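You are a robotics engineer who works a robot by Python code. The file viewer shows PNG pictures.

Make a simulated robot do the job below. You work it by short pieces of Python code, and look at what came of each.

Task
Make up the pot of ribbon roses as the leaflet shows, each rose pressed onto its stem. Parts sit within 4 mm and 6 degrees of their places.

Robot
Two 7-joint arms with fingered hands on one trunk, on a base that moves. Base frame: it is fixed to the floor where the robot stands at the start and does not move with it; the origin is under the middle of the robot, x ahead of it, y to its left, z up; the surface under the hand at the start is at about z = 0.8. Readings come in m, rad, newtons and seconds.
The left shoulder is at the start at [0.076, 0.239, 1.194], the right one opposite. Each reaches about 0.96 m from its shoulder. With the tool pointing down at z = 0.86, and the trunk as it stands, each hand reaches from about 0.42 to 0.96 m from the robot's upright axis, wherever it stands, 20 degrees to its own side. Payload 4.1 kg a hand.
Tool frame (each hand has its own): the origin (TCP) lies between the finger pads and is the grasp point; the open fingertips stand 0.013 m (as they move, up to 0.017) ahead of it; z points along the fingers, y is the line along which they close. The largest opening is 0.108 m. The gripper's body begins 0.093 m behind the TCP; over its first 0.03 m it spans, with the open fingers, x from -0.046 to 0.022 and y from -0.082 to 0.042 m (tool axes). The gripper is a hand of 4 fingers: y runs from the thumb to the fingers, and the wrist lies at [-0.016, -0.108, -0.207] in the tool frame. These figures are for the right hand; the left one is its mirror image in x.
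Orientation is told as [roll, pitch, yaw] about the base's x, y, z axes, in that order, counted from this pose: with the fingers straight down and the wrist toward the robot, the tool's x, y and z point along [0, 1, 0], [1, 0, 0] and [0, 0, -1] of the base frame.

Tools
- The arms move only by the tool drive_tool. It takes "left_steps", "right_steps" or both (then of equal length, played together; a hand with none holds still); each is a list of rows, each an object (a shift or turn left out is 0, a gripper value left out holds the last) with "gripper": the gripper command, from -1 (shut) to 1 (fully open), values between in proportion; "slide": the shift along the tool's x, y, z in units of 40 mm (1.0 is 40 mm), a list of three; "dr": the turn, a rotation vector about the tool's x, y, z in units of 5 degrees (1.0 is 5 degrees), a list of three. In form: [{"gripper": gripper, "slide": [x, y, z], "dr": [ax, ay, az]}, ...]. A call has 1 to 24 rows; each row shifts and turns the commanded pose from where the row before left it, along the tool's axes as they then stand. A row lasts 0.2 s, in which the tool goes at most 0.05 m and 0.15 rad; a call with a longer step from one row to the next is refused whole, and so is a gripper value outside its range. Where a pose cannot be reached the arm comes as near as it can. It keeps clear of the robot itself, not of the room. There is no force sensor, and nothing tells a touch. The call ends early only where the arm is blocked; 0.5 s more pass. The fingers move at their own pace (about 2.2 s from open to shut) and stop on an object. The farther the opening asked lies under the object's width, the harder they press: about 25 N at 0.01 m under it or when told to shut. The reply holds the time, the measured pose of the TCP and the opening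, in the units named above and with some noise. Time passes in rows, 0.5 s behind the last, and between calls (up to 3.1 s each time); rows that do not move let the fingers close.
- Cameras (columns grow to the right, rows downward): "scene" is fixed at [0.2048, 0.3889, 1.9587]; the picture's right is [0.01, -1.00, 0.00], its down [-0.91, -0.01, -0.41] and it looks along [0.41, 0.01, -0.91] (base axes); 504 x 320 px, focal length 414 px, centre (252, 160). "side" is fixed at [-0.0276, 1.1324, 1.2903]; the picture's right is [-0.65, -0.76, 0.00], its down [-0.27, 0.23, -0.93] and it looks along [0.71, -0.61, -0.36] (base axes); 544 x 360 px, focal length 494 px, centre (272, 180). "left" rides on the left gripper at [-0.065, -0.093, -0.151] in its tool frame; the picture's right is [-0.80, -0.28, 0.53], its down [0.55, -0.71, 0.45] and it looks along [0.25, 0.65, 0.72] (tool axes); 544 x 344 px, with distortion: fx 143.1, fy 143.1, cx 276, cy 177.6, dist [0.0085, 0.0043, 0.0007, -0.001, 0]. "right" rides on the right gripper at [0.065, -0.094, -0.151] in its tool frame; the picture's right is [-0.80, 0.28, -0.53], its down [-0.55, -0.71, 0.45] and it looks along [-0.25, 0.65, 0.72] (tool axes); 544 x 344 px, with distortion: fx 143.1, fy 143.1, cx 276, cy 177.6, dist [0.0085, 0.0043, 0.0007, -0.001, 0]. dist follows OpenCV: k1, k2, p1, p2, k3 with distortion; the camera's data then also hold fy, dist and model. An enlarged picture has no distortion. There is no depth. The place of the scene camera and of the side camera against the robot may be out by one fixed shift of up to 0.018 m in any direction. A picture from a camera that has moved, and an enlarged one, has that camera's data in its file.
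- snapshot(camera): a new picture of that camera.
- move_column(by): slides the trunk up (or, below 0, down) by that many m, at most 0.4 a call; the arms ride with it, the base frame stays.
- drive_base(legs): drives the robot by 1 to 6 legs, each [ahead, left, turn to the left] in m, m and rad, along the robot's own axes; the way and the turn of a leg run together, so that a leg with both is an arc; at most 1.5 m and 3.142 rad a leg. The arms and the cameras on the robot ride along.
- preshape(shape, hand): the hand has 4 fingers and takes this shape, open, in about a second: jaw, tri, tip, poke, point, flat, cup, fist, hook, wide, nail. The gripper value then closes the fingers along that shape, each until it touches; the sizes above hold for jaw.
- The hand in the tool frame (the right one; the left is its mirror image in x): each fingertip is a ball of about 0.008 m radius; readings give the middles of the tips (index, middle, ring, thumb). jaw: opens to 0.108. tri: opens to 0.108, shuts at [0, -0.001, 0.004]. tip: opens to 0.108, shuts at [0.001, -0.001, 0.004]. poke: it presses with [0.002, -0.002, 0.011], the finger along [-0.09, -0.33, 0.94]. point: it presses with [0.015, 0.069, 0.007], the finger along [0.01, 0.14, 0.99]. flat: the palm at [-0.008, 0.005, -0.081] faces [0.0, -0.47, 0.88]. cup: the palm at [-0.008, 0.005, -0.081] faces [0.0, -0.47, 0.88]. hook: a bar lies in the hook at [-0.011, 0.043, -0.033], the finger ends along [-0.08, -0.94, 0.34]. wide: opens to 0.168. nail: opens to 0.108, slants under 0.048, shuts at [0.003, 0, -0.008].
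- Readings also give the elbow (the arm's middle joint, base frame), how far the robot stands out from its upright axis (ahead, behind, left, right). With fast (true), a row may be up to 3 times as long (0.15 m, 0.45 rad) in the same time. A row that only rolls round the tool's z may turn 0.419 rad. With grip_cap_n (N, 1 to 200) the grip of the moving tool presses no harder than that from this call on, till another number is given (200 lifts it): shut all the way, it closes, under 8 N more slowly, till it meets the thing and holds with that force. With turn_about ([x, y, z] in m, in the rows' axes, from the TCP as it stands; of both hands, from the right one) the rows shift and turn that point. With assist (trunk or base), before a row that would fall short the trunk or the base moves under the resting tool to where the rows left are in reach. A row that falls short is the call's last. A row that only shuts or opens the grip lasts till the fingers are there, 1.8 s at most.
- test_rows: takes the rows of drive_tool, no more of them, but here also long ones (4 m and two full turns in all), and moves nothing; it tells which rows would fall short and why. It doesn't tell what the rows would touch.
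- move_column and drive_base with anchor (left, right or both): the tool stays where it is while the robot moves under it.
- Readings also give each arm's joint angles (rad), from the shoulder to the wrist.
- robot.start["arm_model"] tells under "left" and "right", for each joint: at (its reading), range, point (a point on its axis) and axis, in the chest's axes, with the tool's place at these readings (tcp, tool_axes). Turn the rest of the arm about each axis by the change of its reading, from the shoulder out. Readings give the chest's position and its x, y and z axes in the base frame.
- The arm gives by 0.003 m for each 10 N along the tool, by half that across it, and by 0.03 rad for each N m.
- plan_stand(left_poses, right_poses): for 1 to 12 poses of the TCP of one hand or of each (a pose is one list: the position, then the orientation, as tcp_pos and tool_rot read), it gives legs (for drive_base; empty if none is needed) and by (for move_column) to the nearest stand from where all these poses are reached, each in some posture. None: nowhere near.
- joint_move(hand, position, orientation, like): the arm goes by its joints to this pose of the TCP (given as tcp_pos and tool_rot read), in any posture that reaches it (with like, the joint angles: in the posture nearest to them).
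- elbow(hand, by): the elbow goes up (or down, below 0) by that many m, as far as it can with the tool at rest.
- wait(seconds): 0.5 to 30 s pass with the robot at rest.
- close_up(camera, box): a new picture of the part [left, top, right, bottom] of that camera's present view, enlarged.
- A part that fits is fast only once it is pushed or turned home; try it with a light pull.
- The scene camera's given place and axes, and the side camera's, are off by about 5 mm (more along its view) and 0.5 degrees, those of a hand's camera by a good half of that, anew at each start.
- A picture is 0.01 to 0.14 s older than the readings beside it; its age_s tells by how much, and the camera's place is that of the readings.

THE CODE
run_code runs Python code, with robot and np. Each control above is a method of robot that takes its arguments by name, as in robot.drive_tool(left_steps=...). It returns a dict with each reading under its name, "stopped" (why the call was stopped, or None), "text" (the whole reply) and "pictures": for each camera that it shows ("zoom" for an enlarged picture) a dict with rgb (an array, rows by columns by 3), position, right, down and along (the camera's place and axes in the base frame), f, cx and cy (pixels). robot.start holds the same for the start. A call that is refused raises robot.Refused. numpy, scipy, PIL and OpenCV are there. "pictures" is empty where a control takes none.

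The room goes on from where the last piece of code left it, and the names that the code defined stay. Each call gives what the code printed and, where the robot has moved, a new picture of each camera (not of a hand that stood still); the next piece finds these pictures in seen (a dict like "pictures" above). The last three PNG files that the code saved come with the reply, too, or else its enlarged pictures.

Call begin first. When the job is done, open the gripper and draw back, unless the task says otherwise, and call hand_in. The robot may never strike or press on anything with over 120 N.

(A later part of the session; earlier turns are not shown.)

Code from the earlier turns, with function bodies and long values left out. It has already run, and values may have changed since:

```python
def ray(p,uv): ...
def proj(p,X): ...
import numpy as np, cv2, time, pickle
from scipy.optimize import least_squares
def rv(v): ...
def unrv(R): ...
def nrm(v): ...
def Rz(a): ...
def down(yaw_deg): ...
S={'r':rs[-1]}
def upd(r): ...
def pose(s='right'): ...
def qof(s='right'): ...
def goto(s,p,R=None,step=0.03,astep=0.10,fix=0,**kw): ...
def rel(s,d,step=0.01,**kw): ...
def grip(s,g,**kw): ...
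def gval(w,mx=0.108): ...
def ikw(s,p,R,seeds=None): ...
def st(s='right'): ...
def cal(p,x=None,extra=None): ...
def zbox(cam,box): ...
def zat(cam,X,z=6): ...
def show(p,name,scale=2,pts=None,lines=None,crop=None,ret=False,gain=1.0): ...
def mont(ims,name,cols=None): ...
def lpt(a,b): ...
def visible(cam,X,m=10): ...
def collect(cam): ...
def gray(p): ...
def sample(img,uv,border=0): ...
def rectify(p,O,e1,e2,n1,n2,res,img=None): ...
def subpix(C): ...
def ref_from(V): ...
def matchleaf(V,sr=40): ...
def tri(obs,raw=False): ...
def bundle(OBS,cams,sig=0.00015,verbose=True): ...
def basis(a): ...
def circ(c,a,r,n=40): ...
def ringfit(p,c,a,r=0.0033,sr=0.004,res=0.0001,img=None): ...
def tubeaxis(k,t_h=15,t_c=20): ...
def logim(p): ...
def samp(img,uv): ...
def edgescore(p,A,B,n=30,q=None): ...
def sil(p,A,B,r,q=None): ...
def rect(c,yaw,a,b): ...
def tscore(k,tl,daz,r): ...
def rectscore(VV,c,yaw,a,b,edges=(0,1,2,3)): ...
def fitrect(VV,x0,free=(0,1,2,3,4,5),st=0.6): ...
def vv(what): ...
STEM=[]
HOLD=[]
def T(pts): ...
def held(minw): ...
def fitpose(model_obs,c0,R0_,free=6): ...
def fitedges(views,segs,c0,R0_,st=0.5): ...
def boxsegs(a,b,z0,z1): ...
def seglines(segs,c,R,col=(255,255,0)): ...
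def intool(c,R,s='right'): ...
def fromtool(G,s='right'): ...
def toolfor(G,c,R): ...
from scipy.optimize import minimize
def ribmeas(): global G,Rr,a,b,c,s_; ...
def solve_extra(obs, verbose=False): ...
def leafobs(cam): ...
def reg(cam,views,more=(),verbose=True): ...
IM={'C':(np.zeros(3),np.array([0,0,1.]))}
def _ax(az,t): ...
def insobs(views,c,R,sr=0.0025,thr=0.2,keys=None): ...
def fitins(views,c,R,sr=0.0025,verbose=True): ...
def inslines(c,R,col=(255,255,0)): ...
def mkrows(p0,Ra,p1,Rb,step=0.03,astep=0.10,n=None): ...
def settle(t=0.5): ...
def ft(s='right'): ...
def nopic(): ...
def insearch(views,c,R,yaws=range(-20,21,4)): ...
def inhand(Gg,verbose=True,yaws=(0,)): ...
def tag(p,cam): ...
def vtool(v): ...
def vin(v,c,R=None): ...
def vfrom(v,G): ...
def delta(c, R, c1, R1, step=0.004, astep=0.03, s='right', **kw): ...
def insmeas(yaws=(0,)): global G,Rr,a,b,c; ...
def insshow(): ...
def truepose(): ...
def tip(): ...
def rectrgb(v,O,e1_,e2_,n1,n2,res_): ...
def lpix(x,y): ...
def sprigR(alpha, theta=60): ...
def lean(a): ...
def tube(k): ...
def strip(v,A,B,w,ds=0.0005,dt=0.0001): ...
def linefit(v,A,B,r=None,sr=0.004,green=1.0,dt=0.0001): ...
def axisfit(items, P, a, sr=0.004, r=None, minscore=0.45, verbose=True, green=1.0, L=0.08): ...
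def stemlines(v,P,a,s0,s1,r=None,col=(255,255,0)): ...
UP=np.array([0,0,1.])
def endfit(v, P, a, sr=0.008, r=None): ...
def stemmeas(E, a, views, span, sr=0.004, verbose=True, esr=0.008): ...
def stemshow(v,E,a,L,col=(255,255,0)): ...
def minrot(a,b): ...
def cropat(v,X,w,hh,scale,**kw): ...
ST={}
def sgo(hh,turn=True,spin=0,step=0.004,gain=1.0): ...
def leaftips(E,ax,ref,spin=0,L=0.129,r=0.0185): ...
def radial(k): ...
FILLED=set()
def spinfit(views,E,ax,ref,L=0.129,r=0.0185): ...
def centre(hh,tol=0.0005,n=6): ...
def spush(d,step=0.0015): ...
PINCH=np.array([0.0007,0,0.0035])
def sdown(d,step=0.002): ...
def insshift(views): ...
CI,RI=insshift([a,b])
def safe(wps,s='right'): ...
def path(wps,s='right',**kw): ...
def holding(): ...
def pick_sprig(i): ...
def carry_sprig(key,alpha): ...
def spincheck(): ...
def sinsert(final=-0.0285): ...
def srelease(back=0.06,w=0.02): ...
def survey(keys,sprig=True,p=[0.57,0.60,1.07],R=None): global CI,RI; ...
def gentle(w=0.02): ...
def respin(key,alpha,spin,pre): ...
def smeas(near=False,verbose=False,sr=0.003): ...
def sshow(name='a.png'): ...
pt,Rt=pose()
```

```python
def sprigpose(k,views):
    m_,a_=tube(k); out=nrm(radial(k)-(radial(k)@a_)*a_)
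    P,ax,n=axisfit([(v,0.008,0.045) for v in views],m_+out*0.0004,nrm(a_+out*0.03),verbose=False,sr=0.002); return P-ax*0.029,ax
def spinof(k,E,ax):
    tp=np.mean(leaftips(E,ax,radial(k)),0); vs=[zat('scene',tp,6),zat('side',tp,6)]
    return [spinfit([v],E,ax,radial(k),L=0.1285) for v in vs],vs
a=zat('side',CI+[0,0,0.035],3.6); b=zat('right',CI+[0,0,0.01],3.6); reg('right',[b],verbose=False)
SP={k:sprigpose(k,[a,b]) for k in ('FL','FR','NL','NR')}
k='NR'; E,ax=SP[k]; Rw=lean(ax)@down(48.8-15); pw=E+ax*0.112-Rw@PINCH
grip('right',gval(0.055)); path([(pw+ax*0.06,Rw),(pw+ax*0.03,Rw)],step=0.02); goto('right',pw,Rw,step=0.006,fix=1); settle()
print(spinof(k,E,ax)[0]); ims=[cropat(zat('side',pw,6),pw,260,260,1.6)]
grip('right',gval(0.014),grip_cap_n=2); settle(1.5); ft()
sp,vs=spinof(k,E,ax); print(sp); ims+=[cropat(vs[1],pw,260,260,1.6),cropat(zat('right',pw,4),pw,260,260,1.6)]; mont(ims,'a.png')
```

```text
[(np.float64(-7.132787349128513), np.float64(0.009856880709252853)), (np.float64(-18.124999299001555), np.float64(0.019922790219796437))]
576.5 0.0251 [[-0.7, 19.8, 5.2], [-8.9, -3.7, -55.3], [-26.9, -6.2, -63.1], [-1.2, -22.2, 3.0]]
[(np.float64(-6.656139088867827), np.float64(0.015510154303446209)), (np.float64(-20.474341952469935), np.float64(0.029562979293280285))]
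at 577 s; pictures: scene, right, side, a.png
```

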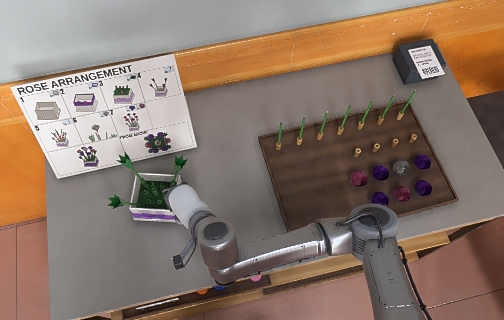

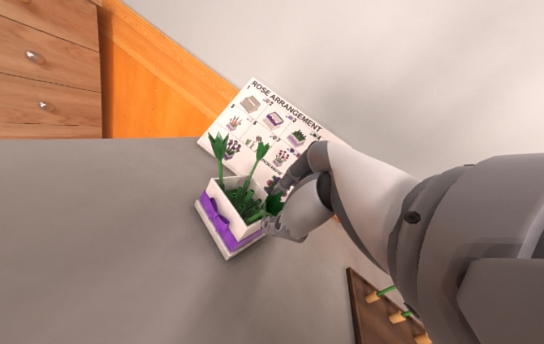

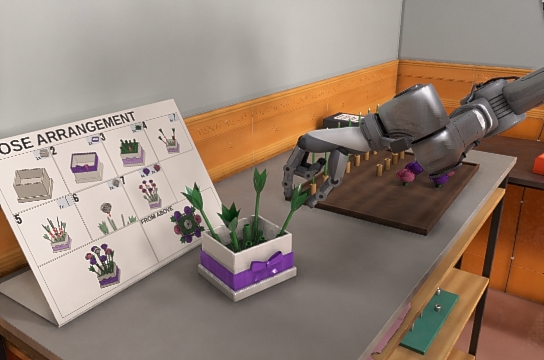

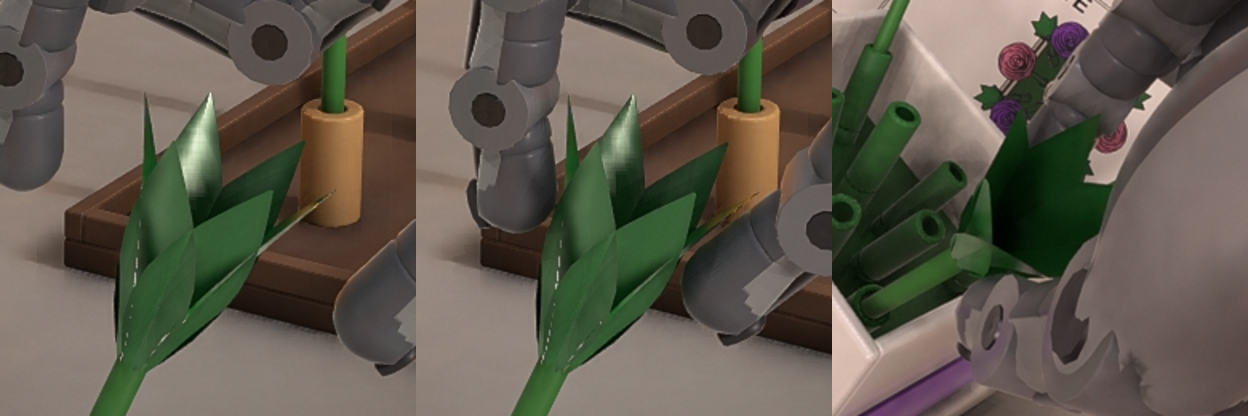

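```python
for i in range(2): settle(1.5); ft()
print(spinof(k,E,ax)[0])
pc=E+ax*0.112
delta(pc,np.eye(3),pc,rv(ax*np.radians(16)),astep=0.03); settle(); ft()
sp,vs=spinof(k,E,ax); print(sp); mont([cropat(vs[1],pw,260,260,1.6,pts=leaftips(E,ax,radial(k))),cropat(zat('right',pw,4),pw,260,260,1.6)],'a.png')
```

```text
578.0 0.0251 [[-0.7, 19.8, 5.2], [-8.9, -3.7, -55.3], [-26.9, -6.2, -63.1], [-1.2, -22.2, 3.0]]
579.5 0.0251 [[-0.7, 19.8, 5.2], [-8.9, -3.7, -55.3], [-26.9, -6.2, -63.1], [-1.2, -22.2, 3.0]]
[(np.float64(-6.517730446076231), np.float64(0.015556435438627439)), (np.float64(-20.550104832653584), np.float64(0.02951547808793981))]
582.5 0.0252 [[-0.7, 19.8, 5.2], [-8.9, -3.7, -55.3], [-26.9, -6.2, -63.1], [-1.2, -22.2, 3.0]]
[(np.float64(8.562815257198347), np.float64(0.01805100991032877)), (np.float64(-1.664597677709429), np.float64(0.029159889542771378))]
at 582 s; pictures: scene, right, side, a.png
```

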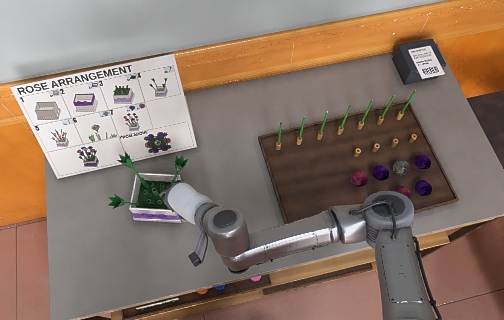

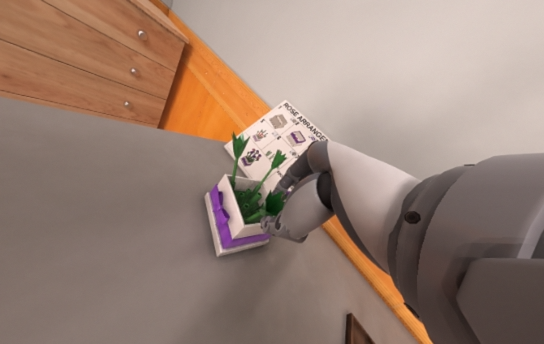

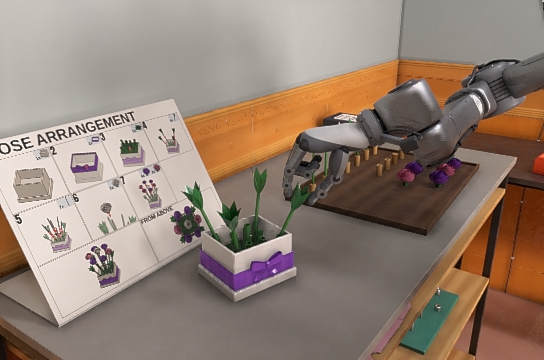

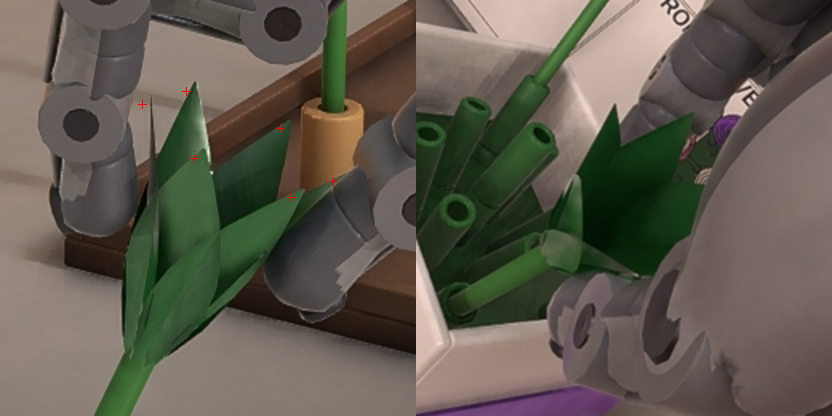

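```python
def leafrelease(ax):
    grip('right',gval(0.055)); rel('right',ax*0.05,step=0.008)
def turnleaf(k,yaw,by):
    E,ax=SP[k]; Rw=lean(ax)@down(yaw-by/2); pw=E+ax*0.112-Rw@PINCH; p0,_=pose()
    path([([p0[0],p0[1],1.04],pose()[1]),(pw+ax*0.07,Rw),(pw+ax*0.03,Rw)],step=0.02); goto('right',pw,Rw,step=0.006,fix=1)
    grip('right',gval(0.014),grip_cap_n=2); settle(1.5); ft(); pc=E+ax*0.112
    delta(pc,np.eye(3),pc,rv(ax*np.radians(by)),astep=0.03); settle(); leafrelease(ax)
leafrelease(ax)
turnleaf('FR',50,17); turnleaf('NL',55,7)
rel('right',[0,0,0.04],step=0.02); survey(['FL','FR','NL','NR'],p=[0.53,0.58,1.10])
```

```text
595.8 0.0257 [[0.0, 17.6, 3.6], [-9.2, -3.5, -55.2], [-27.1, -6.5, -62.5], [-0.9, -22.4, 2.9]]
613.8 0.0232 [[0.2, 18.1, 4.9], [-9.4, -4.0, -55.2], [-27.4, -6.2, -62.9], [-0.4, -23.6, 3.0]]
insert shift mm [ 0.73 -0.4   0.01] deg [-0.18  0.11 -0.3 ]
FL lean 1.6 spin 5.8
FR lean 1.9 spin 12.9
NL lean 2.2 spin -6.0
NR lean 1.8 spin 0.6
at 623 s; pictures: scene, right, side, b.png
```

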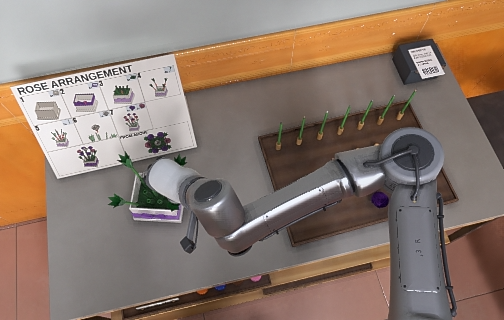

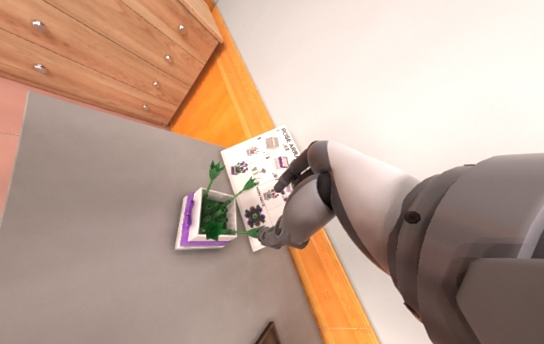

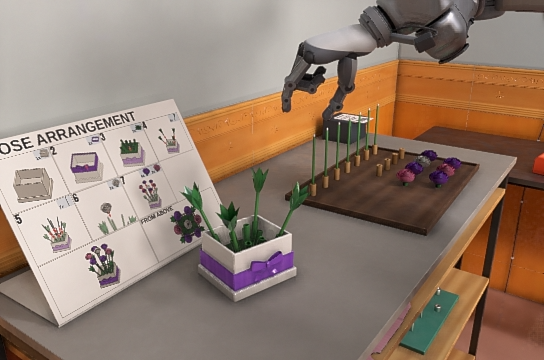

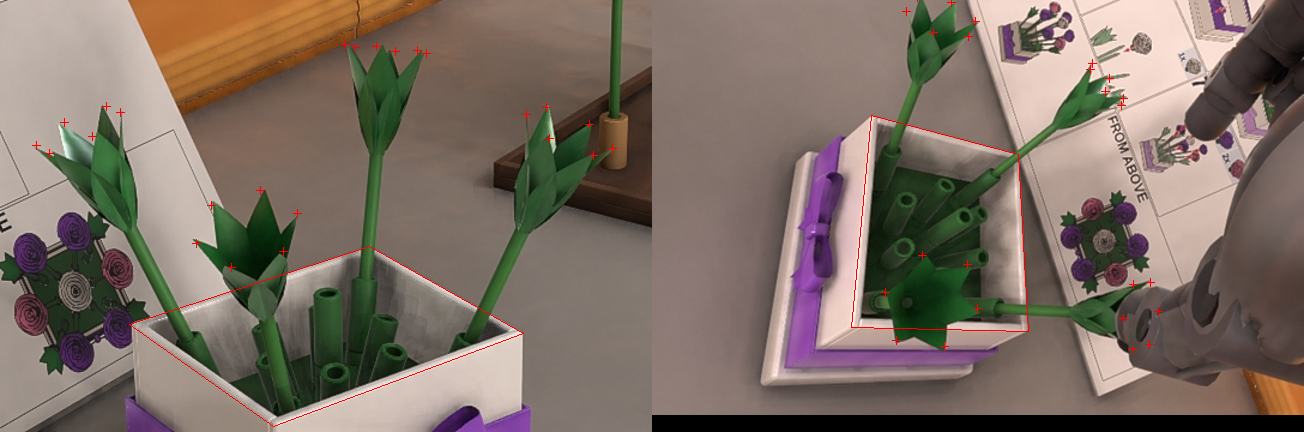

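```python
lib=r'''
def leafsegs(E,ax,ref,spin,L=0.1285,r=0.0185,d=0.009,w=0.0039,k=0.36):
    u=nrm(ref-(ref@ax)*ax); out=[]
    for i in range(6):
        e=rv(ax*np.radians(spin+60*i))@u; t=np.cross(ax,e); T=E+L*ax+r*e
        for s in (1,-1): out.append((T,T-d*ax-d*k*e+s*w*t))
    return np.array(out)
def segscore(VV,segs,n=8):
    tot=0; tt=np.linspace(0.1,1,n)[None,:,None]; X=segs[:,:1]*(1-tt)+segs[:,1:]*tt
    for v,q in VV:
        uv=proj(q,X.reshape(-1,3)).reshape(len(segs),n,2); t=uv[:,-1]-uv[:,0]; t/=np.linalg.norm(t,axis=1)[:,None]+1e-9; nn=np.stack([-t[:,1],t[:,0]],-1)[:,None]
        L=logim(v); g=np.linalg.norm(samp(L,uv+nn*.9)-samp(L,uv-nn*.9),axis=-1); tot+=np.sqrt(g).mean()
    return tot
def leaffit(views,E,ax,ref):
    VV=[(v,cal(v)) for v in views]; u,w=basis(ax)
    def mk(y): return E+ax*y[3]*1e-3,nrm(ax+(y[1]*u+y[2]*w)/128),y[0]*3
    def f(y): e,a,s=mk(y); return -segscore(VV,leafsegs(e,a,ref,s))+0.002*(y[1]**2+y[2]**2+y[3]**2)
    st_=sorted([np.array([s/3,i,j,0.]) for s in range(-30,30,3) for i in (-1.5,0,1.5) for j in (-1.5,0,1.5)],key=f)[:3]
    s=min([minimize(f,y,method='Nelder-Mead',options=dict(initial_simplex=y+np.vstack([np.zeros(4),np.eye(4)*.7]),xatol=.03,fatol=1e-4)) for y in st_],key=lambda s:s.fun)
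    e,a,sp=mk(s.x); return e,a,(sp+30)%60-30,s.x[3],-s.fun/len(views)
def leafviews(k,cams=('scene','side','right')):
    E,ax=SP[k]; tp=E+ax*0.125; vs=[zat(c,tp,6 if c!='right' else 5) for c in cams if visible(c,tp)]
    if 'right' in cams: reg('right',[v for v in vs if v['cam']=='right'],verbose=False)
    return vs
def leafsurvey(keys=('FL','FR','NL','NR'),name='a.png',cams=('scene','side','right')):
    ims=[]; out={}
    for k in keys:
        vs=leafviews(k,cams); e,a,sp,dz,sc=leaffit(vs,*SP[k],radial(k)); print(k,'spin %.1f dz %.1f score %.2f'%(sp,dz,sc)); out[k]=sp
        ims+=[cropat(v,e+a*0.122,150,150,1.5,lines=[list(s) for s in leafsegs(e,a,radial(k),sp)]) for v in vs[:2]]
    mont(ims,name,4); return out
'''
open('lib22.py','w').write(lib); exec(lib)
path([([0.60,0.46,1.08],down(35))]); settle()
a=zat('side',CI+[0,0,0.035],3.6); b=zat('right',CI+[0,0,0.01],3.6); reg('right',[b],verbose=False)
SP={k:sprigpose(k,[a,b]) for k in ('FL','FR','NL','NR')}
sps=leafsurvey()
```

```text
FL spin 6.6 dz 2.3 score 0.76
FR spin 8.3 dz 2.6 score 0.71
NL spin -5.3 dz 2.2 score 0.77
NR spin -1.7 dz 2.1 score 0.78
at 626 s; pictures: scene, right, side, a.png
```

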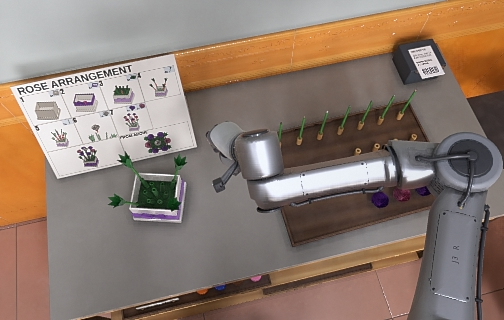

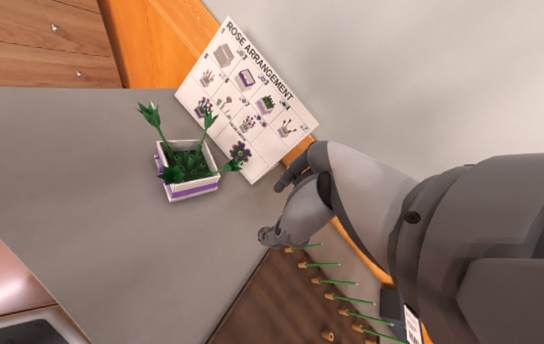

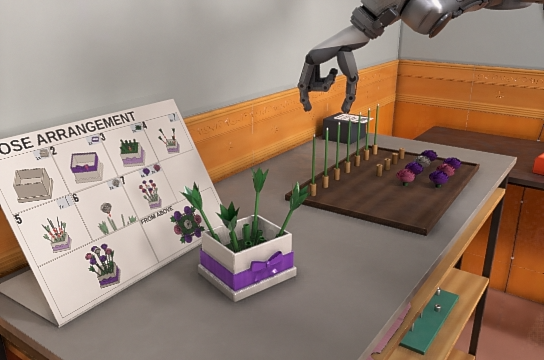

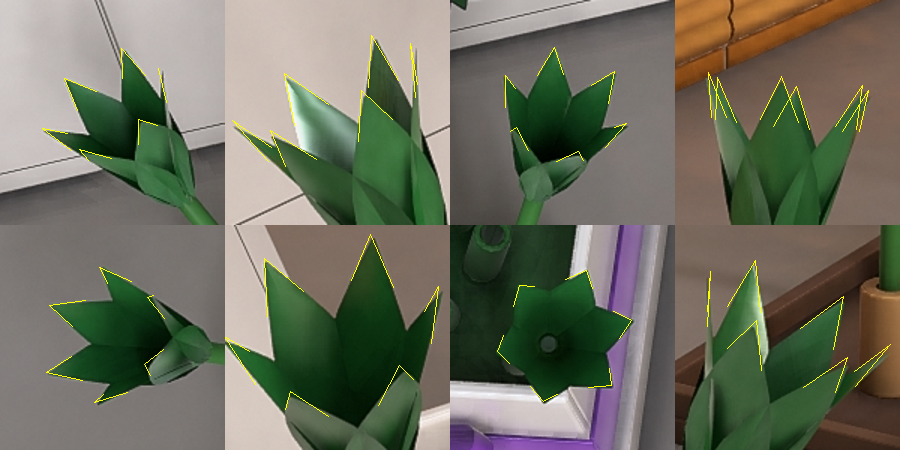

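```python
lib=r'''
def stem_approach(i,yaw=25):
    Rg=down(yaw); pg=np.array([HOLD[i][0],HOLD[i][1],0.936])-Rg@PINCH
    grip('right',gval(0.022)); p0,_=pose()
    path([([min(p0[0],0.66),0.40,1.10],down(35)),(pg+[0,0,0.075],Rg)],step=0.04)
    goto('right',pg,Rg,step=0.012)
    for k in range(5):
        settle(); a=zat('side',HOLD[i]+[0,0,0.055],6); b=zat('right',HOLD[i]+[0,0,0.03],6); s_=zat('scene',HOLD[i]+[0,0,0.03],6)
        x=reg('right',[b],verbose=False) if i<5 else None
        P,ax,n=axisfit([(a,0.006,0.075),(b,0.006,0.055)],HOLD[i],UP,verbose=(k==0))
        pt,Rt=vtool(b); pc=pt+Rt@PINCH; s=(pc-P)@ax; o=P+s*ax-pc; ot=Rt.T@o; print('stem-pinch',(ot*1000).round(1),'s',round(s,4))
        if abs(ot[0])<0.0005 and abs(ot[1])<0.0012: break
        if np.linalg.norm(o)>0.006: raise RuntimeError('far off')
        rel('right',o*0.8)
    ST.update(s=s,a=a,b=b); return pg
def stem_inhand(G=None,sr=0.006,verbose=False):
    pt,Rt=pose()
    if G is None: E=pt+Rt@PINCH-UP*(ST['s']+0.0265); ax=UP
    else: E=pt+Rt@G[0]; ax=Rt@G[1]
    a=zat('side',E+ax*0.05,6); b=zat('right',E+ax*0.03,6); reg('right',[b],verbose=False)
    E,ax=stemmeas(E,ax,[a,b],{'side':(0.002,0.10),'right':(0.002,0.08)},sr=sr,verbose=verbose); pt,Rt=vtool(b)
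    G=(vin(b,E),Rt.T@ax); at=G[0]+G[1]*((PINCH[2]-G[0][2])/G[1][2])
    print(S['r']['time'],'end',(G[0]*1000).round(1),'at pinch',(at[:2]*1000).round(1),'open',S['r']['right_opening']); ST.update(G=G,a=a,b=b,E=E,ax=ax)
'''
open('lib23.py','w').write(lib); exec(lib)
pg=stem_approach(0)
grip('right',-1,grip_cap_n=5); ft(); settle(1); ft()
rel('right',[0,0,0.036],step=0.005); settle(); stem_inhand(verbose=True)
for d in ([0,0,0.02],[0,0,-0.02],[0,0,0.02],[0,0,-0.02]):
    rel('right',d,step=0.003); stem_inhand(ST['G'])
ft(); mont([show(v,None,1,lines=stemshow(v,ST['E'],ST['ax'],0.1),ret=True) for v in (ST['a'],ST['b'])],'a.png')
```

```text
axis [('side', 1.05), ('right', 0.95)] res 0.0
stem-pinch [ 0.  -1.6 -0. ] s 0.0998
stem-pinch [-0.1  0.2  0. ] s 0.0998
637.7 0.0029 [[1.9, 7.5, 3.7], [-8.8, -3.7, -56.2], [-27.3, -8.4, -65.3], [1.4, -10.0, 2.8]]
638.7 0.0031 [[1.9, 7.5, 3.7], [-9.0, -2.8, -62.1], [-27.1, -6.3, -68.5], [1.0, -11.1, 2.6]]
axis [('side', 1.07), ('right', 0.93)] res 0.0
end [-0.6 -0.2] [0.038 0.017]
641.2 end [  0.8  -5.5 130.8] at pinch [ 0.2 -1.1] open 0.0031
643.2 end [  0.8  -5.7 131. ] at pinch [ 0.9 -2. ] open 0.0031
645.0 end [ -0.4  -7.8 130.1] at pinch [ 0.5 -1. ] open 0.0019
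646.6 end [ -0.6  -7.7 131. ] at pinch [ 0.6 -1.1] open 0.0019
648.5 end [ -0.3  -8.4 130.8] at pinch [ 0.8 -1.5] open 0.0019
648.5 0.0019 [[0.6, 7.3, 5.8], [-9.0, -2.8, -62.1], [-27.2, -4.8, -69.5], [1.4, -9.7, 3.0]]
at 648 s; pictures: scene, right, side, a.png
```

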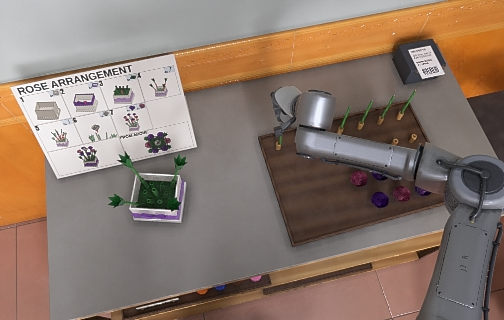

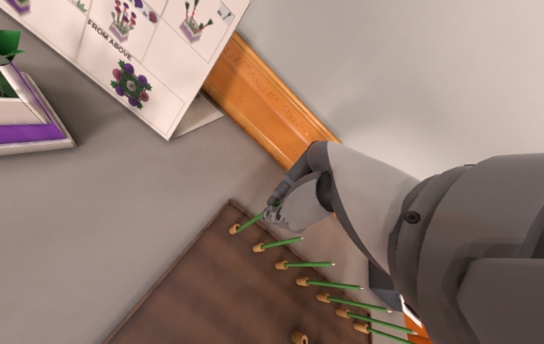

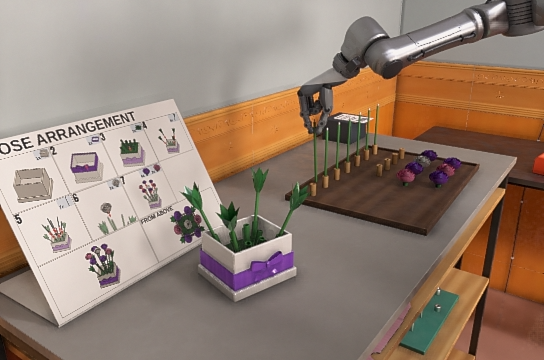

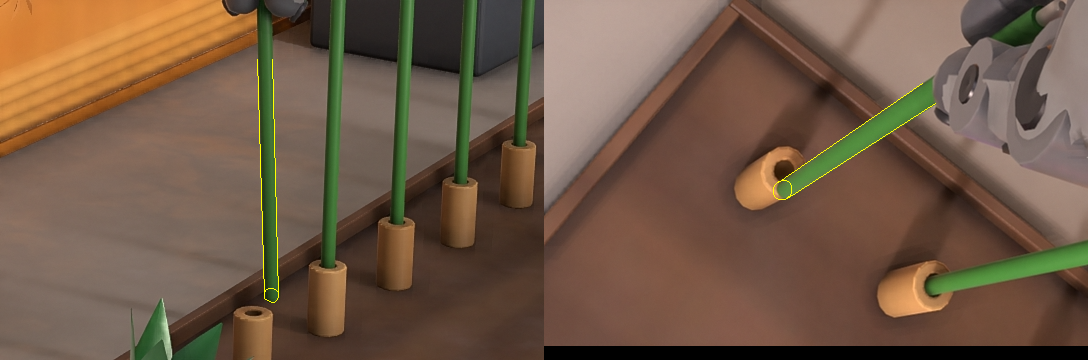

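```python
lib=r'''
def carry_stem(key,yaw=55,h0=0.02):
    GS=ST['G']; p0,R0_=pose(); m_,a_=tube(key)
    Rw=lean(a_)@down(yaw); Rw=minrot(Rw@GS[1],a_)@Rw; pw=m_+a_*h0-Rw@GS[0]; hi=m_+a_*(0.995-m_[2])/a_[2]-Rw@GS[0]
    hi2=np.array([hi[0],hi[1],max(hi[2],1.17 if len(FILLED)>4 else 1.13)])
    path([(p0+[-0.04,0,0.03],R0_),([0.63,0.44,hi2[2]],down((yaw+25)/2)),(hi2,Rw),(hi,Rw)],step=0.04,astep=0.1); goto('right',pw,Rw,step=0.02)
    ST.update(key=key,aim=0.045,aimh=0.02,z=6,span={'right':(0.002,0.08),'side':(0.002,0.10)})
    smeas(verbose=True,sr=0.007)
def sshow(name='a.png',L=0.1):
    m,at=tube(ST['key'])
    mont([cropat(v,m+at*0.02,200,220,2,lines=stemshow(v,ST['E'],ST['ax'],L)+[(circ(m,at,0.00325),(255,0,0))],gain=1.4) for v in ST['views']],name)
'''
open('lib24.py','w').write(lib); exec(lib)
carry_stem('hFR'); sgo(0.009); smeas(verbose=True); sshow()
```

```text
reg 43 [-1.7 -0.8 -0.9 -0.5  1.4 -2.3] med 0.079
axis [('right', 0.95), ('side', 1.1)] res 0.0
end [-2.   0.6] [0.005 0.046]
h 19.7 lat [ 4.06 -0.17 -1.09] ang 1.77 | in hand 5.57 mm open 0.003
reg 42 [-0.1  0.9 -0.3  1.4  2.  -3.4] med 0.072
axis [('right', 0.96), ('side', 1.13)] res 0.0
end [ 1.1 -3.2] [0.006 0.01 ]
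h 5.7 lat [ 1.5   0.48 -0.31] ang 0.19 | in hand 3.22 mm open 0.003
at 659 s; pictures: scene, right, side, a.png
```

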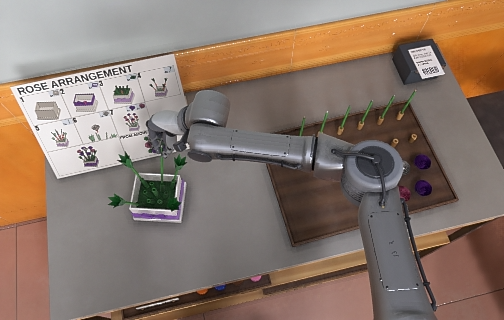

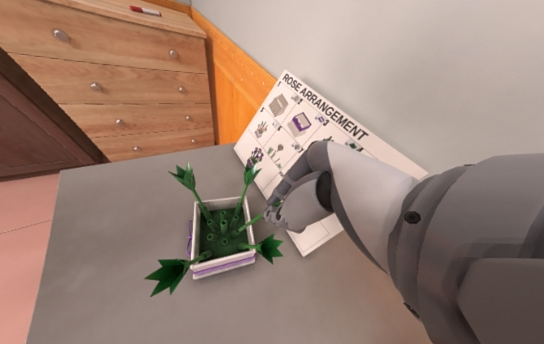

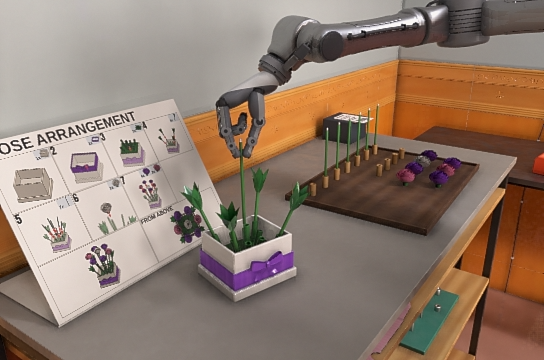

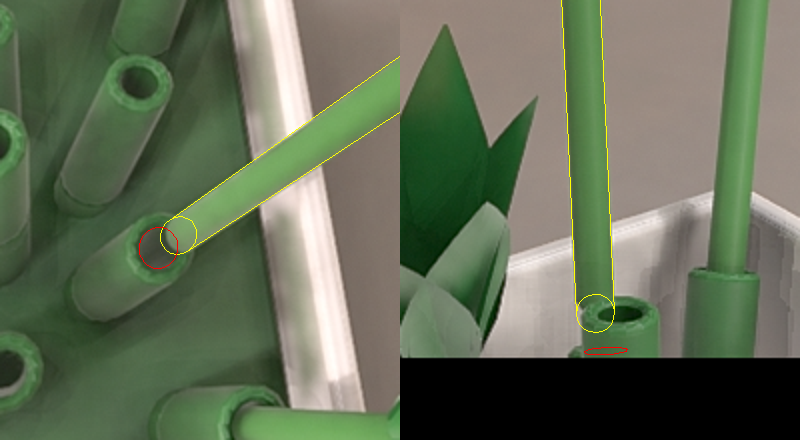

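```python
lib=r'''
def stemmeas(E,a,views,span,sr=0.004,verbose=True,esr=0.008):
    E,a,n=axisfit([(v,)+span[v['cam']] for v in views],E,a,sr=sr,verbose=verbose)
    if n<2: print('ONLY',n,'view(s)')
    es=[endfit(v,E,a,esr) for v in views]; w=np.array([e[1]**2 if e[1]>0.024 else 0 for e in es]); d=np.array([e[0] for e in es])
    if verbose: print('end',(d*1000).round(1),np.round([e[1] for e in es],3))
    if w.sum()==0: return E,a
    k=np.abs(d-d[np.argmax(w)])<0.001
    return E+a*np.sum((d*w)[k])/np.sum(w[k]),a
'''
open('lib25.py','w').write(lib); exec(lib)
ST['G']=(ST['G'][0]+ST['G'][1]*0.0032,ST['G'][1]); ST['aim']=0.035; ST['span']['side']=(0.004,0.09)
smeas(); sinsert(); ft()
```

```text
h 9.0 lat [ 1.48  0.55 -0.3 ] ang 0.18 | in hand 0.00 mm open 0.003
h 4.9 lat [ 0.46  0.46 -0.04] ang 0.24 | in hand 0.00 mm open 0.003
h 4.6 lat [-0.61 -0.42  0.09] ang 0.23 | in hand 0.12 mm open 0.003
h 3.8 lat [ 0.61 -0.38 -0.22] ang 0.23 | in hand 0.20 mm open 0.003
h 4.5 lat [ 0.28 -0.08 -0.09] ang 0.17 | in hand 0.12 mm open 0.003
h -4.6 lat [-0.21  0.29  0.1 ] ang 0.31 | in hand 0.51 mm open 0.003
h -14.2 lat [ 0.3  -0.01 -0.08] ang 0.24 | in hand 0.19 mm open 0.003
h -22.7 lat [ 0.3   0.43 -0.01] ang 0.09 | in hand 0.56 mm open 0.003
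h -28.4 lat [ 0.43  0.32 -0.06] ang 0.24 | in hand 0.47 mm open 0.003
671.2 0.003 [[1.9, 7.9, 4.2], [-9.3, -2.2, -59.5], [-27.3, -5.8, -67.0], [0.6, -9.8, 2.6]]
at 671 s; pictures: scene, right, side, a.png
```

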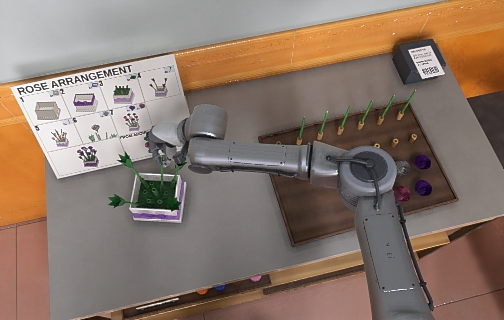

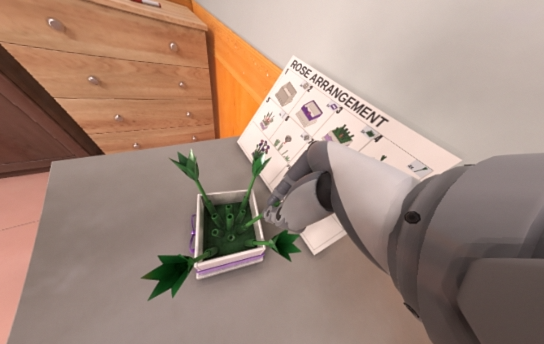

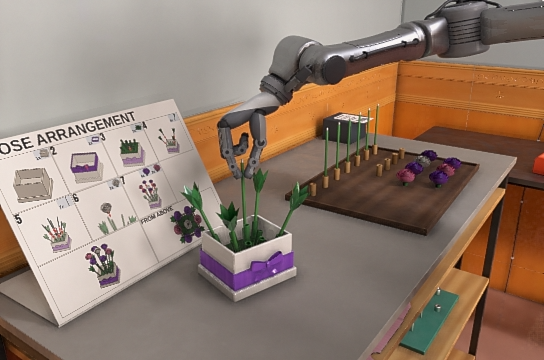

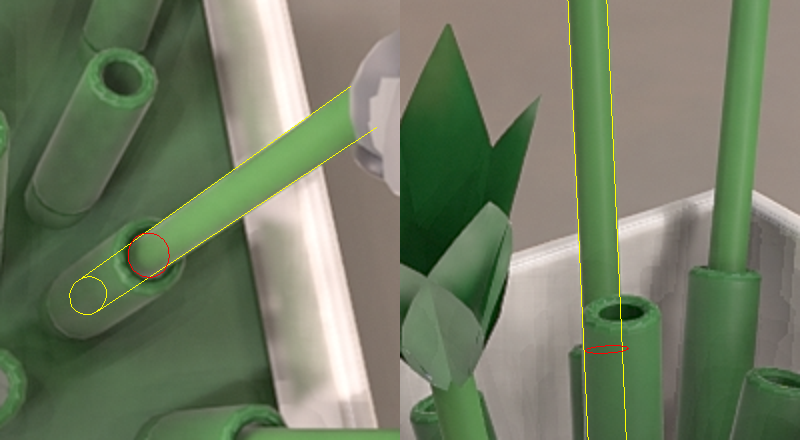

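```python
lib=r'''
def topfit(v,P,a,s0,sr=0.007):
    from scipy.ndimage import gaussian_filter1d
    I,ok,n,m=strip(v,P+(s0-sr)*a,P+(s0+sr)*a,0.0008,ds=0.0001); I=I.mean(1); ss=np.linspace(-sr,sr,len(I))
    gn=I[:,1]-(I[:,0]+I[:,2])/2; g=-gaussian_filter1d(gn,3,order=1); i=np.argmax(g); return s0+ss[i],g[i]
def placed(key,hv=None):
    m_,a_=tube(key); out=np.zeros(3) if key=='C' else nrm(radial(key)-(radial(key)@a_)*a_)
    a=zat('side',m_+a_*0.075,6); b=zat('right',m_+a_*0.06,4); reg('right',[b],verbose=False)
    P,ax,n=axisfit([(a,0.03,0.11),(b,0.02,0.08)],m_+out*0.0004,nrm(a_+out*0.03),sr=0.004,verbose=False); t=topfit(a,P,ax,0.115)
    print(key,'views',n,'lean %.1f'%np.degrees(np.arccos(ax@a_)),'green top %.1f mm above mouth (%.3f)'%(t[0]*1000,t[1])); return P,ax,t[0],a
def finish_stem():
    global CI,RI
    key=ST['key']; grip('right',gval(0.02)); m_,a_=tube(key); rel('right',a_*0.06,step=0.01); FILLED.add(key); settle()
    b=zat('right',CI,6); a=zat('side',CI,6); reg('right',[b],verbose=False)
    c,R=fitins_free([a,b]); print('insert shift',((c-CI)*1000).round(2),np.degrees(unrv(R@RI.T)).round(2)); CI,RI=c,R
    return placed(key)
def fitins_free(views):
    # planar fit (x,y,yaw) on the free mouths
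    ob=insobs(views,CI,RI,0.002,keys=[k for k in IM if k not in FILLED])
    if len(ob)<3: print('few mouths',len(ob)); 
    if not ob: return CI,RI
    rr=[ray(cal(v),uv) for v,k,uv,s in ob]; M=np.array([IM[o[1]][0] for o in ob]); O=np.array([r[0] for r in rr]); D=np.array([r[1] for r in rr])
    def res(x): return np.cross(CI+[x[0],x[1],0]+M@(rv([0,0,x[2]])@RI).T-O,D)
    s=least_squares(lambda x:np.r_[res(x).ravel()/0.0001,x/[.001,.001,.004]],np.zeros(3),x_scale=[1e-3]*3,loss='cauchy')
    return CI+[s.x[0],s.x[1],0],rv([0,0,s.x[2]])@RI
def fetch_stem(i):
    stem_approach(i); grip('right',-1,grip_cap_n=5); settle(1)
    rel('right',[0,0,0.038],step=0.005); settle(); stem_inhand(sr=0.009,verbose=True)
    if abs(np.linalg.norm(ST['G'][0])-0.131)>0.005: raise RuntimeError('odd grip')
def do_stem(i,key,yaw=55,span=None):
    fetch_stem(i); carry_stem(key,yaw); ST['aim']=0.035; ST['span']=span or {'right':(0.002,0.08),'side':(0.004,0.09)}
    sgo(0.010); smeas(verbose=True)
'''
open('lib26.py','w').write(lib); exec(lib)
CI[2]=0.8987; RI=Rz(unrv(RI)[2])
v=zat('side',HOLD[1]+[0,0,0.1],6); print('tray stem green top above holder',topfit(v,HOLD[1],nrm(STEM[1]-HOLD[1]),0.118))
finish_stem(); do_stem(1,'hFL',yaw=45); sshow()
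```

```text
tray stem green top above holder (np.float64(0.11939999999999999), np.float32(0.032447703))
insert shift [ 0.49 -0.28  0.  ] [0.  0.  0.1]
hFR views 2 lean 1.7 green top 118.4 mm above mouth (0.041)
goto err mm [-3.1 -1.7  0.4] deg 0.23
axis [('side', 1.0), ('right', 1.01)] res 0.0
stem-pinch [0.  1.8 0. ] s 0.0985
stem-pinch [ 0.4 -1.3 -0. ] s 0.0987
stem-pinch [-0.5  0.4  0. ] s 0.0989
stem-pinch [-0.3  0.   0. ] s 0.0989
axis [('side', 1.0), ('right', 0.99)] res 0.0
end [-2.1 -2.4] [0.036 0.014]
692.1 end [  0.1  -1.1 130.4] at pinch [-0.1 -3.4] open 0.0
Traceback (most recent call last):
  File "code83", line 38, in <module>
    finish_stem(); do_stem(1,'hFL',yaw=45); sshow()
                   ~~~~~~~^^^^^^^^^^^^^^^^
RuntimeError: right hand would fall short: row 3, 4 (row 3: the arm is stretched; short by 0.028 m and 0.035 rad; no clear posture reaches the last pose from here; it does with the base 0.1 m ahead and 0.0 to the left; it does with the tool turned by [0.506, -0.017, -0.14] rad about the base axes; with assist the robot looks for a place from which the rows are in reach)
right fingertips at the last pose, as now bent (base frame): [[0.688, 0.715, 1.111], [0.706, 0.711, 1.172], [0.72, 0.698, 1.179], [0.677, 0.702, 1.117]]
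at 692 s; pictures: scene, right, side, 1656_zoom.png, 1658_zoom.png, 1659_zoom.png
```

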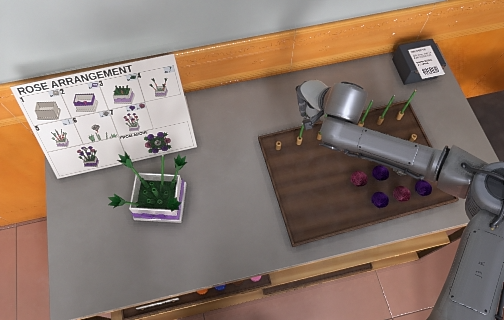

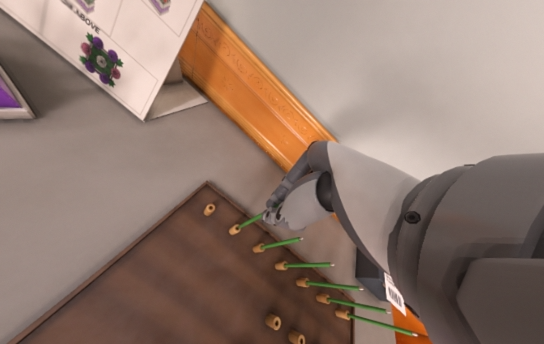

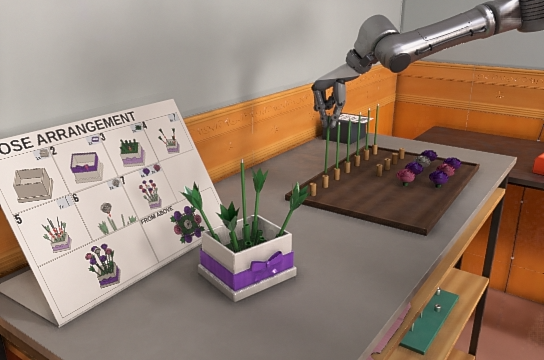

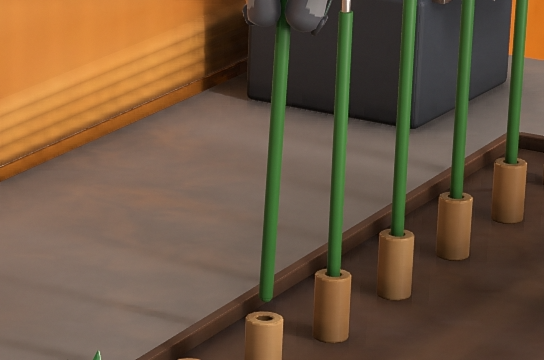

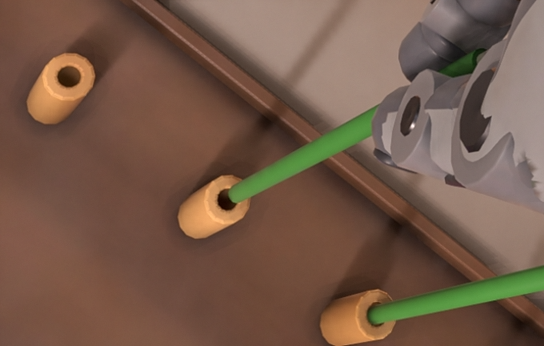

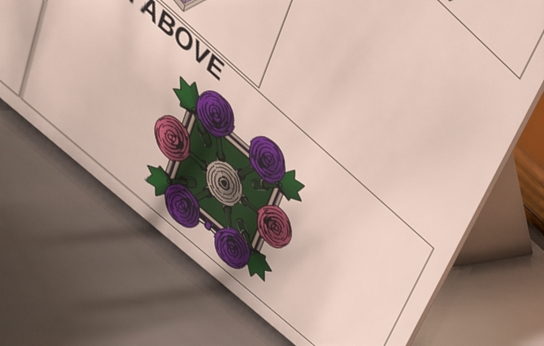

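```python
p0,R0_=pose(); path([(p0+[-0.04,0,0.03],R0_),([0.66,0.28,1.12],down(30))],step=0.03)
r=upd(robot.drive_base(legs=[[0.015,0.055,0.10]])); print(r['robot x, y, heading'],r['chest position']); st(); ft()
def fin(key,yaw):
    m_,a_=tube(key); return [(np.array([*(m_+a_*0.25)[:2],1.17]),lean(a_)@down(yaw)),(m_+a_*0.10,lean(a_)@down(yaw))]
for key in ('hFL','hL','hFR'):
    for yaw in (45,60):
        print(key,yaw,[tuple(np.round(ikw('right',*w,[qof()])[1:],3)) for w in fin(key,yaw)])
print([np.round(ikw('right',HOLD[6]+[0,0,z],down(10),[qof()])[1:],3) for z in (0.1,0.2)])
nopic()
```

```text
[-0.0315, 0.4179, 0.374] [-0.0323, 0.4186, 1.251]
right p [0.6614, 0.4033, 1.1208] rpy [ 0.1  0.3 35.3] open 0.0 q [1.401, 1.381, -1.323, 2.136, 1.178, -1.025, 0.984] elbow [0.4453, 0.0147, 1.3362] t 697.0
697.0 0.0 [[0.5, 8.2, 5.1], [-8.3, -3.9, -57.9], [-28.0, -5.8, -65.6], [0.4, -10.2, 2.3]]
hFL 45 [(np.float64(0.0), np.float64(0.659)), (np.float64(0.0), np.float64(0.861))]
hFL 60 [(np.float64(0.0), np.float64(0.639)), (np.float64(0.0), np.float64(0.889))]
hL 45 [(np.float64(0.0), np.float64(0.66)), (np.float64(0.0), np.float64(0.751))]
hL 60 [(np.float64(0.0), np.float64(0.692)), (np.float64(0.0), np.float64(0.822))]
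hFR 45 [(np.float64(0.0), np.float64(0.913)), (np.float64(0.0), np.float64(0.839))]
hFR 60 [(np.float64(0.0), np.float64(0.897)), (np.float64(0.0), np.float64(0.898))]
[array([0.   , 0.543]), array([0.   , 0.718])]
at 697 s; pictures: scene, right, left, side, n.png
```

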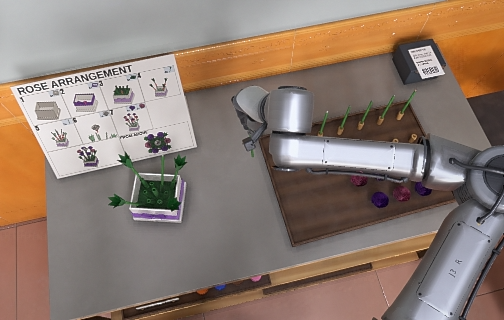

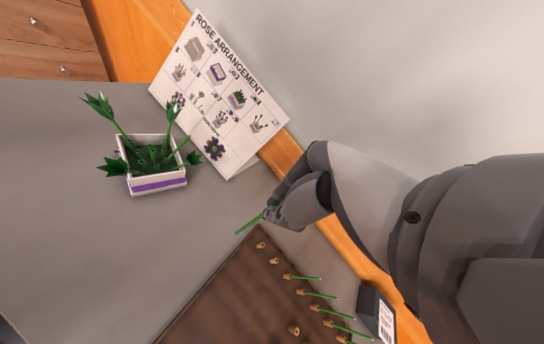

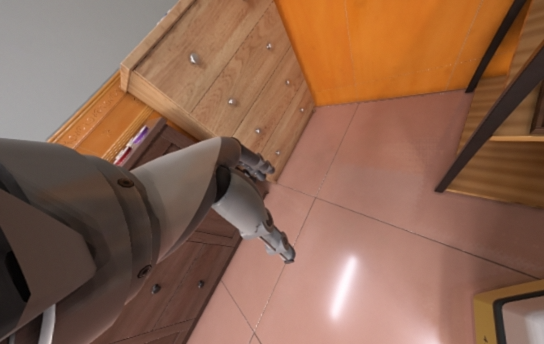

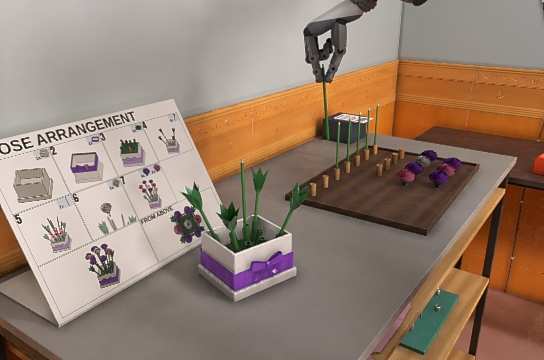

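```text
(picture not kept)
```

```python
settle(); stem_inhand(ST['G'],sr=0.008,verbose=True)
lib=r'''
def carry_stem(key,yaw=55,h0=0.02,span=None,aim=0.04,first=True):
    GS=ST['G']; p0,R0_=pose(); m_,a_=tube(key)
    Rw=lean(a_)@down(yaw); Rw=minrot(Rw@GS[1],a_)@Rw; pw=m_+a_*h0-Rw@GS[0]; hi=m_+a_*(0.995-m_[2])/a_[2]-Rw@GS[0]
    hi2=np.array([hi[0],hi[1],1.17])
    path(([(p0+[-0.04,0,0.03],R0_)] if first else [])+[([0.63,0.44,1.17],down((yaw+25)/2)),(hi2,Rw),(hi,Rw)],step=0.04,astep=0.1); goto('right',pw,Rw,step=0.02)
    ST.update(key=key,aim=aim,aimh=0.02,z=6,span=span or {'right':(0.002,0.08),'side':(0.004,0.09)})
    smeas(verbose=True,sr=0.007)
def do_stem(i,key,yaw=55,span=None,aim=0.04):
    fetch_stem(i); carry_stem(key,yaw,span=span,aim=aim); sgo(0.010); smeas(verbose=True); sshow()
'''
open('lib27.py','w').write(lib); exec(lib)
carry_stem('hFL',50,span={'right':(0.002,0.08),'side':(0.02,0.10)},aim=0.05,first=False); sgo(0.010); smeas(verbose=True); sshow()
```

```text
axis [('side', 1.03), ('right', 1.11)] res 0.0
end [0.6 1.2] [0.04  0.018]
697.5 end [ -0.2 -13.3 129.7] at pinch [-0.3 -0.7] open 0.0
goto err mm [ 3.4 -0.3  2. ] deg 0.3
reg 35 [ 0.2 -0.8  0.3  1.1 -0.   1.7] med 0.05
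axis [('right', 0.96), ('side', 1.04)] res 0.0
end [2.  0.6] [0.004 0.005]
h 19.5 lat [ 5.5   2.42 -1.84] ang 1.73 | in hand 3.27 mm open 0.0
reg 30 [-0.   0.1 -1.7  0.9 -0.7  0.7] med 0.035
axis [('right', 0.94), ('side', 0.82)] res 0.0
end [ 1.8 -0.3] [0.008 0.003]
h 10.1 lat [-0.79  0.98  0.08] ang 0.14 | in hand 0.21 mm open 0.0
at 707 s; pictures: scene, right, side, a.png
```

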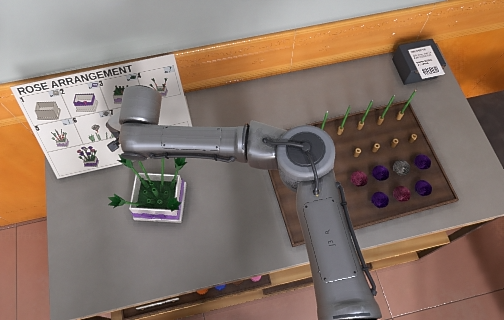

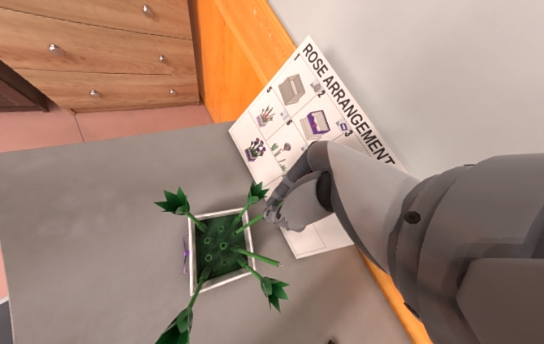

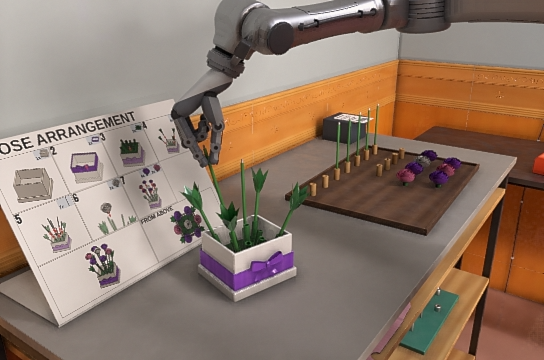

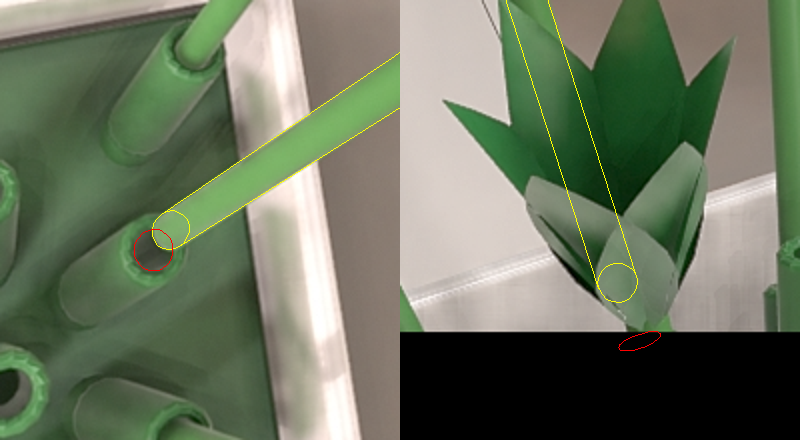

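```python
src=open('lib21.py').read().split('def sshow')[0].replace("span={c:(max(lo,s0),s1) for c,(s0,s1) in ST['span'].items() if s1-max(lo,s0)>0.006}","span={c:(max(lo,s0,depth+ST.get('vis',{}).get(c,-1)),s1) for c,(s0,s1) in ST['span'].items()}; span={c:x for c,x in span.items() if x[1]-x[0]>0.006}").replace("zat(c,E+ax*ST['aim'],6)","zat(c,E+ax*(sum(span[c])/2-0.01),6)")
open('lib28.py','w').write(src); exec(src)
ST['span']['side']=(0.02,0.112); ST['vis']={'side':0.058}
smeas(verbose=True); sinsert(); finish_stem(); ST['vis']={}
do_stem(2,'hR',yaw=55)
```

```text
reg 31 [-0.1 -0.1 -1.9  1.4 -1.2  1.1] med 0.048
axis [('right', 0.94), ('side', 1.09)] res 0.0
end [ 2.1 -2.7] [0.007 0.015]
h 10.0 lat [-0.92  0.94  0.12] ang 0.18 | in hand 0.20 mm open 0.0
h 5.5 lat [ 0.1  -0.48  0.04] ang 0.41 | in hand 0.87 mm open 0.0
h -5.3 lat [-0.02 -0.32  0.05] ang 0.39 | in hand 0.28 mm open 0.0
h -13.8 lat [ 0.09 -0.38  0.03] ang 0.19 | in hand 0.51 mm open 0.0
h -24.3 lat [-0.06  0.33 -0.03] ang 0.38 | in hand 1.02 mm open 0.0
h -28.0 lat [ 0.4   0.11 -0.12] ang 0.36 | in hand 0.14 mm open 0.0
insert shift [-0.19  0.33  0.  ] [0.   0.   0.05]
hFL views 2 lean 1.6 green top 118.2 mm above mouth (0.045)
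goto err mm [-0.7  2.3 -2.4] deg 0.15
goto err mm [ 1.8 -2.2  1.7] deg 0.19
reg: too few 0
axis [('side', 0.98), ('right', 1.05)] res 0.0
stem-pinch [ 0.1 -2.  -0. ] s 0.0983
reg: too few 0
stem-pinch [-0.2 -0.7 -0. ] s 0.098
axis [('side', 0.96), ('right', 1.03)] res 0.0
end [-1.6 -2.3] [0.032 0.013]
736.1 end [  0.5  -5.  128.2] at pinch [-0.  -0.8] open 0.0038
goto err mm [-1.1  4.6 -0.1] deg 0.52
reg 39 [-0.1 -0.6 -0.4 -1.3  1.5  0. ] med 0.053
axis [('right', 0.91), ('side', 1.24)] res 0.0
end [ 1.6 -0.2] [0.002 0.041]
h 19.7 lat [ 0.64 -7.69 -2.35] ang 3.16 | in hand 7.06 mm open 0.0022
reg 38 [-0.6 -1.2  0.6  0.4  1.6 -1.2] med 0.055
axis [('right', 0.94), ('side', 1.2)] res 0.0
end [1.4 0.2] [0.005 0.042]
h 9.5 lat [0.35 0.76 0.24] ang 0.06 | in hand 0.63 mm open 0.0012
at 749 s; pictures: scene, right, side, a.png
```

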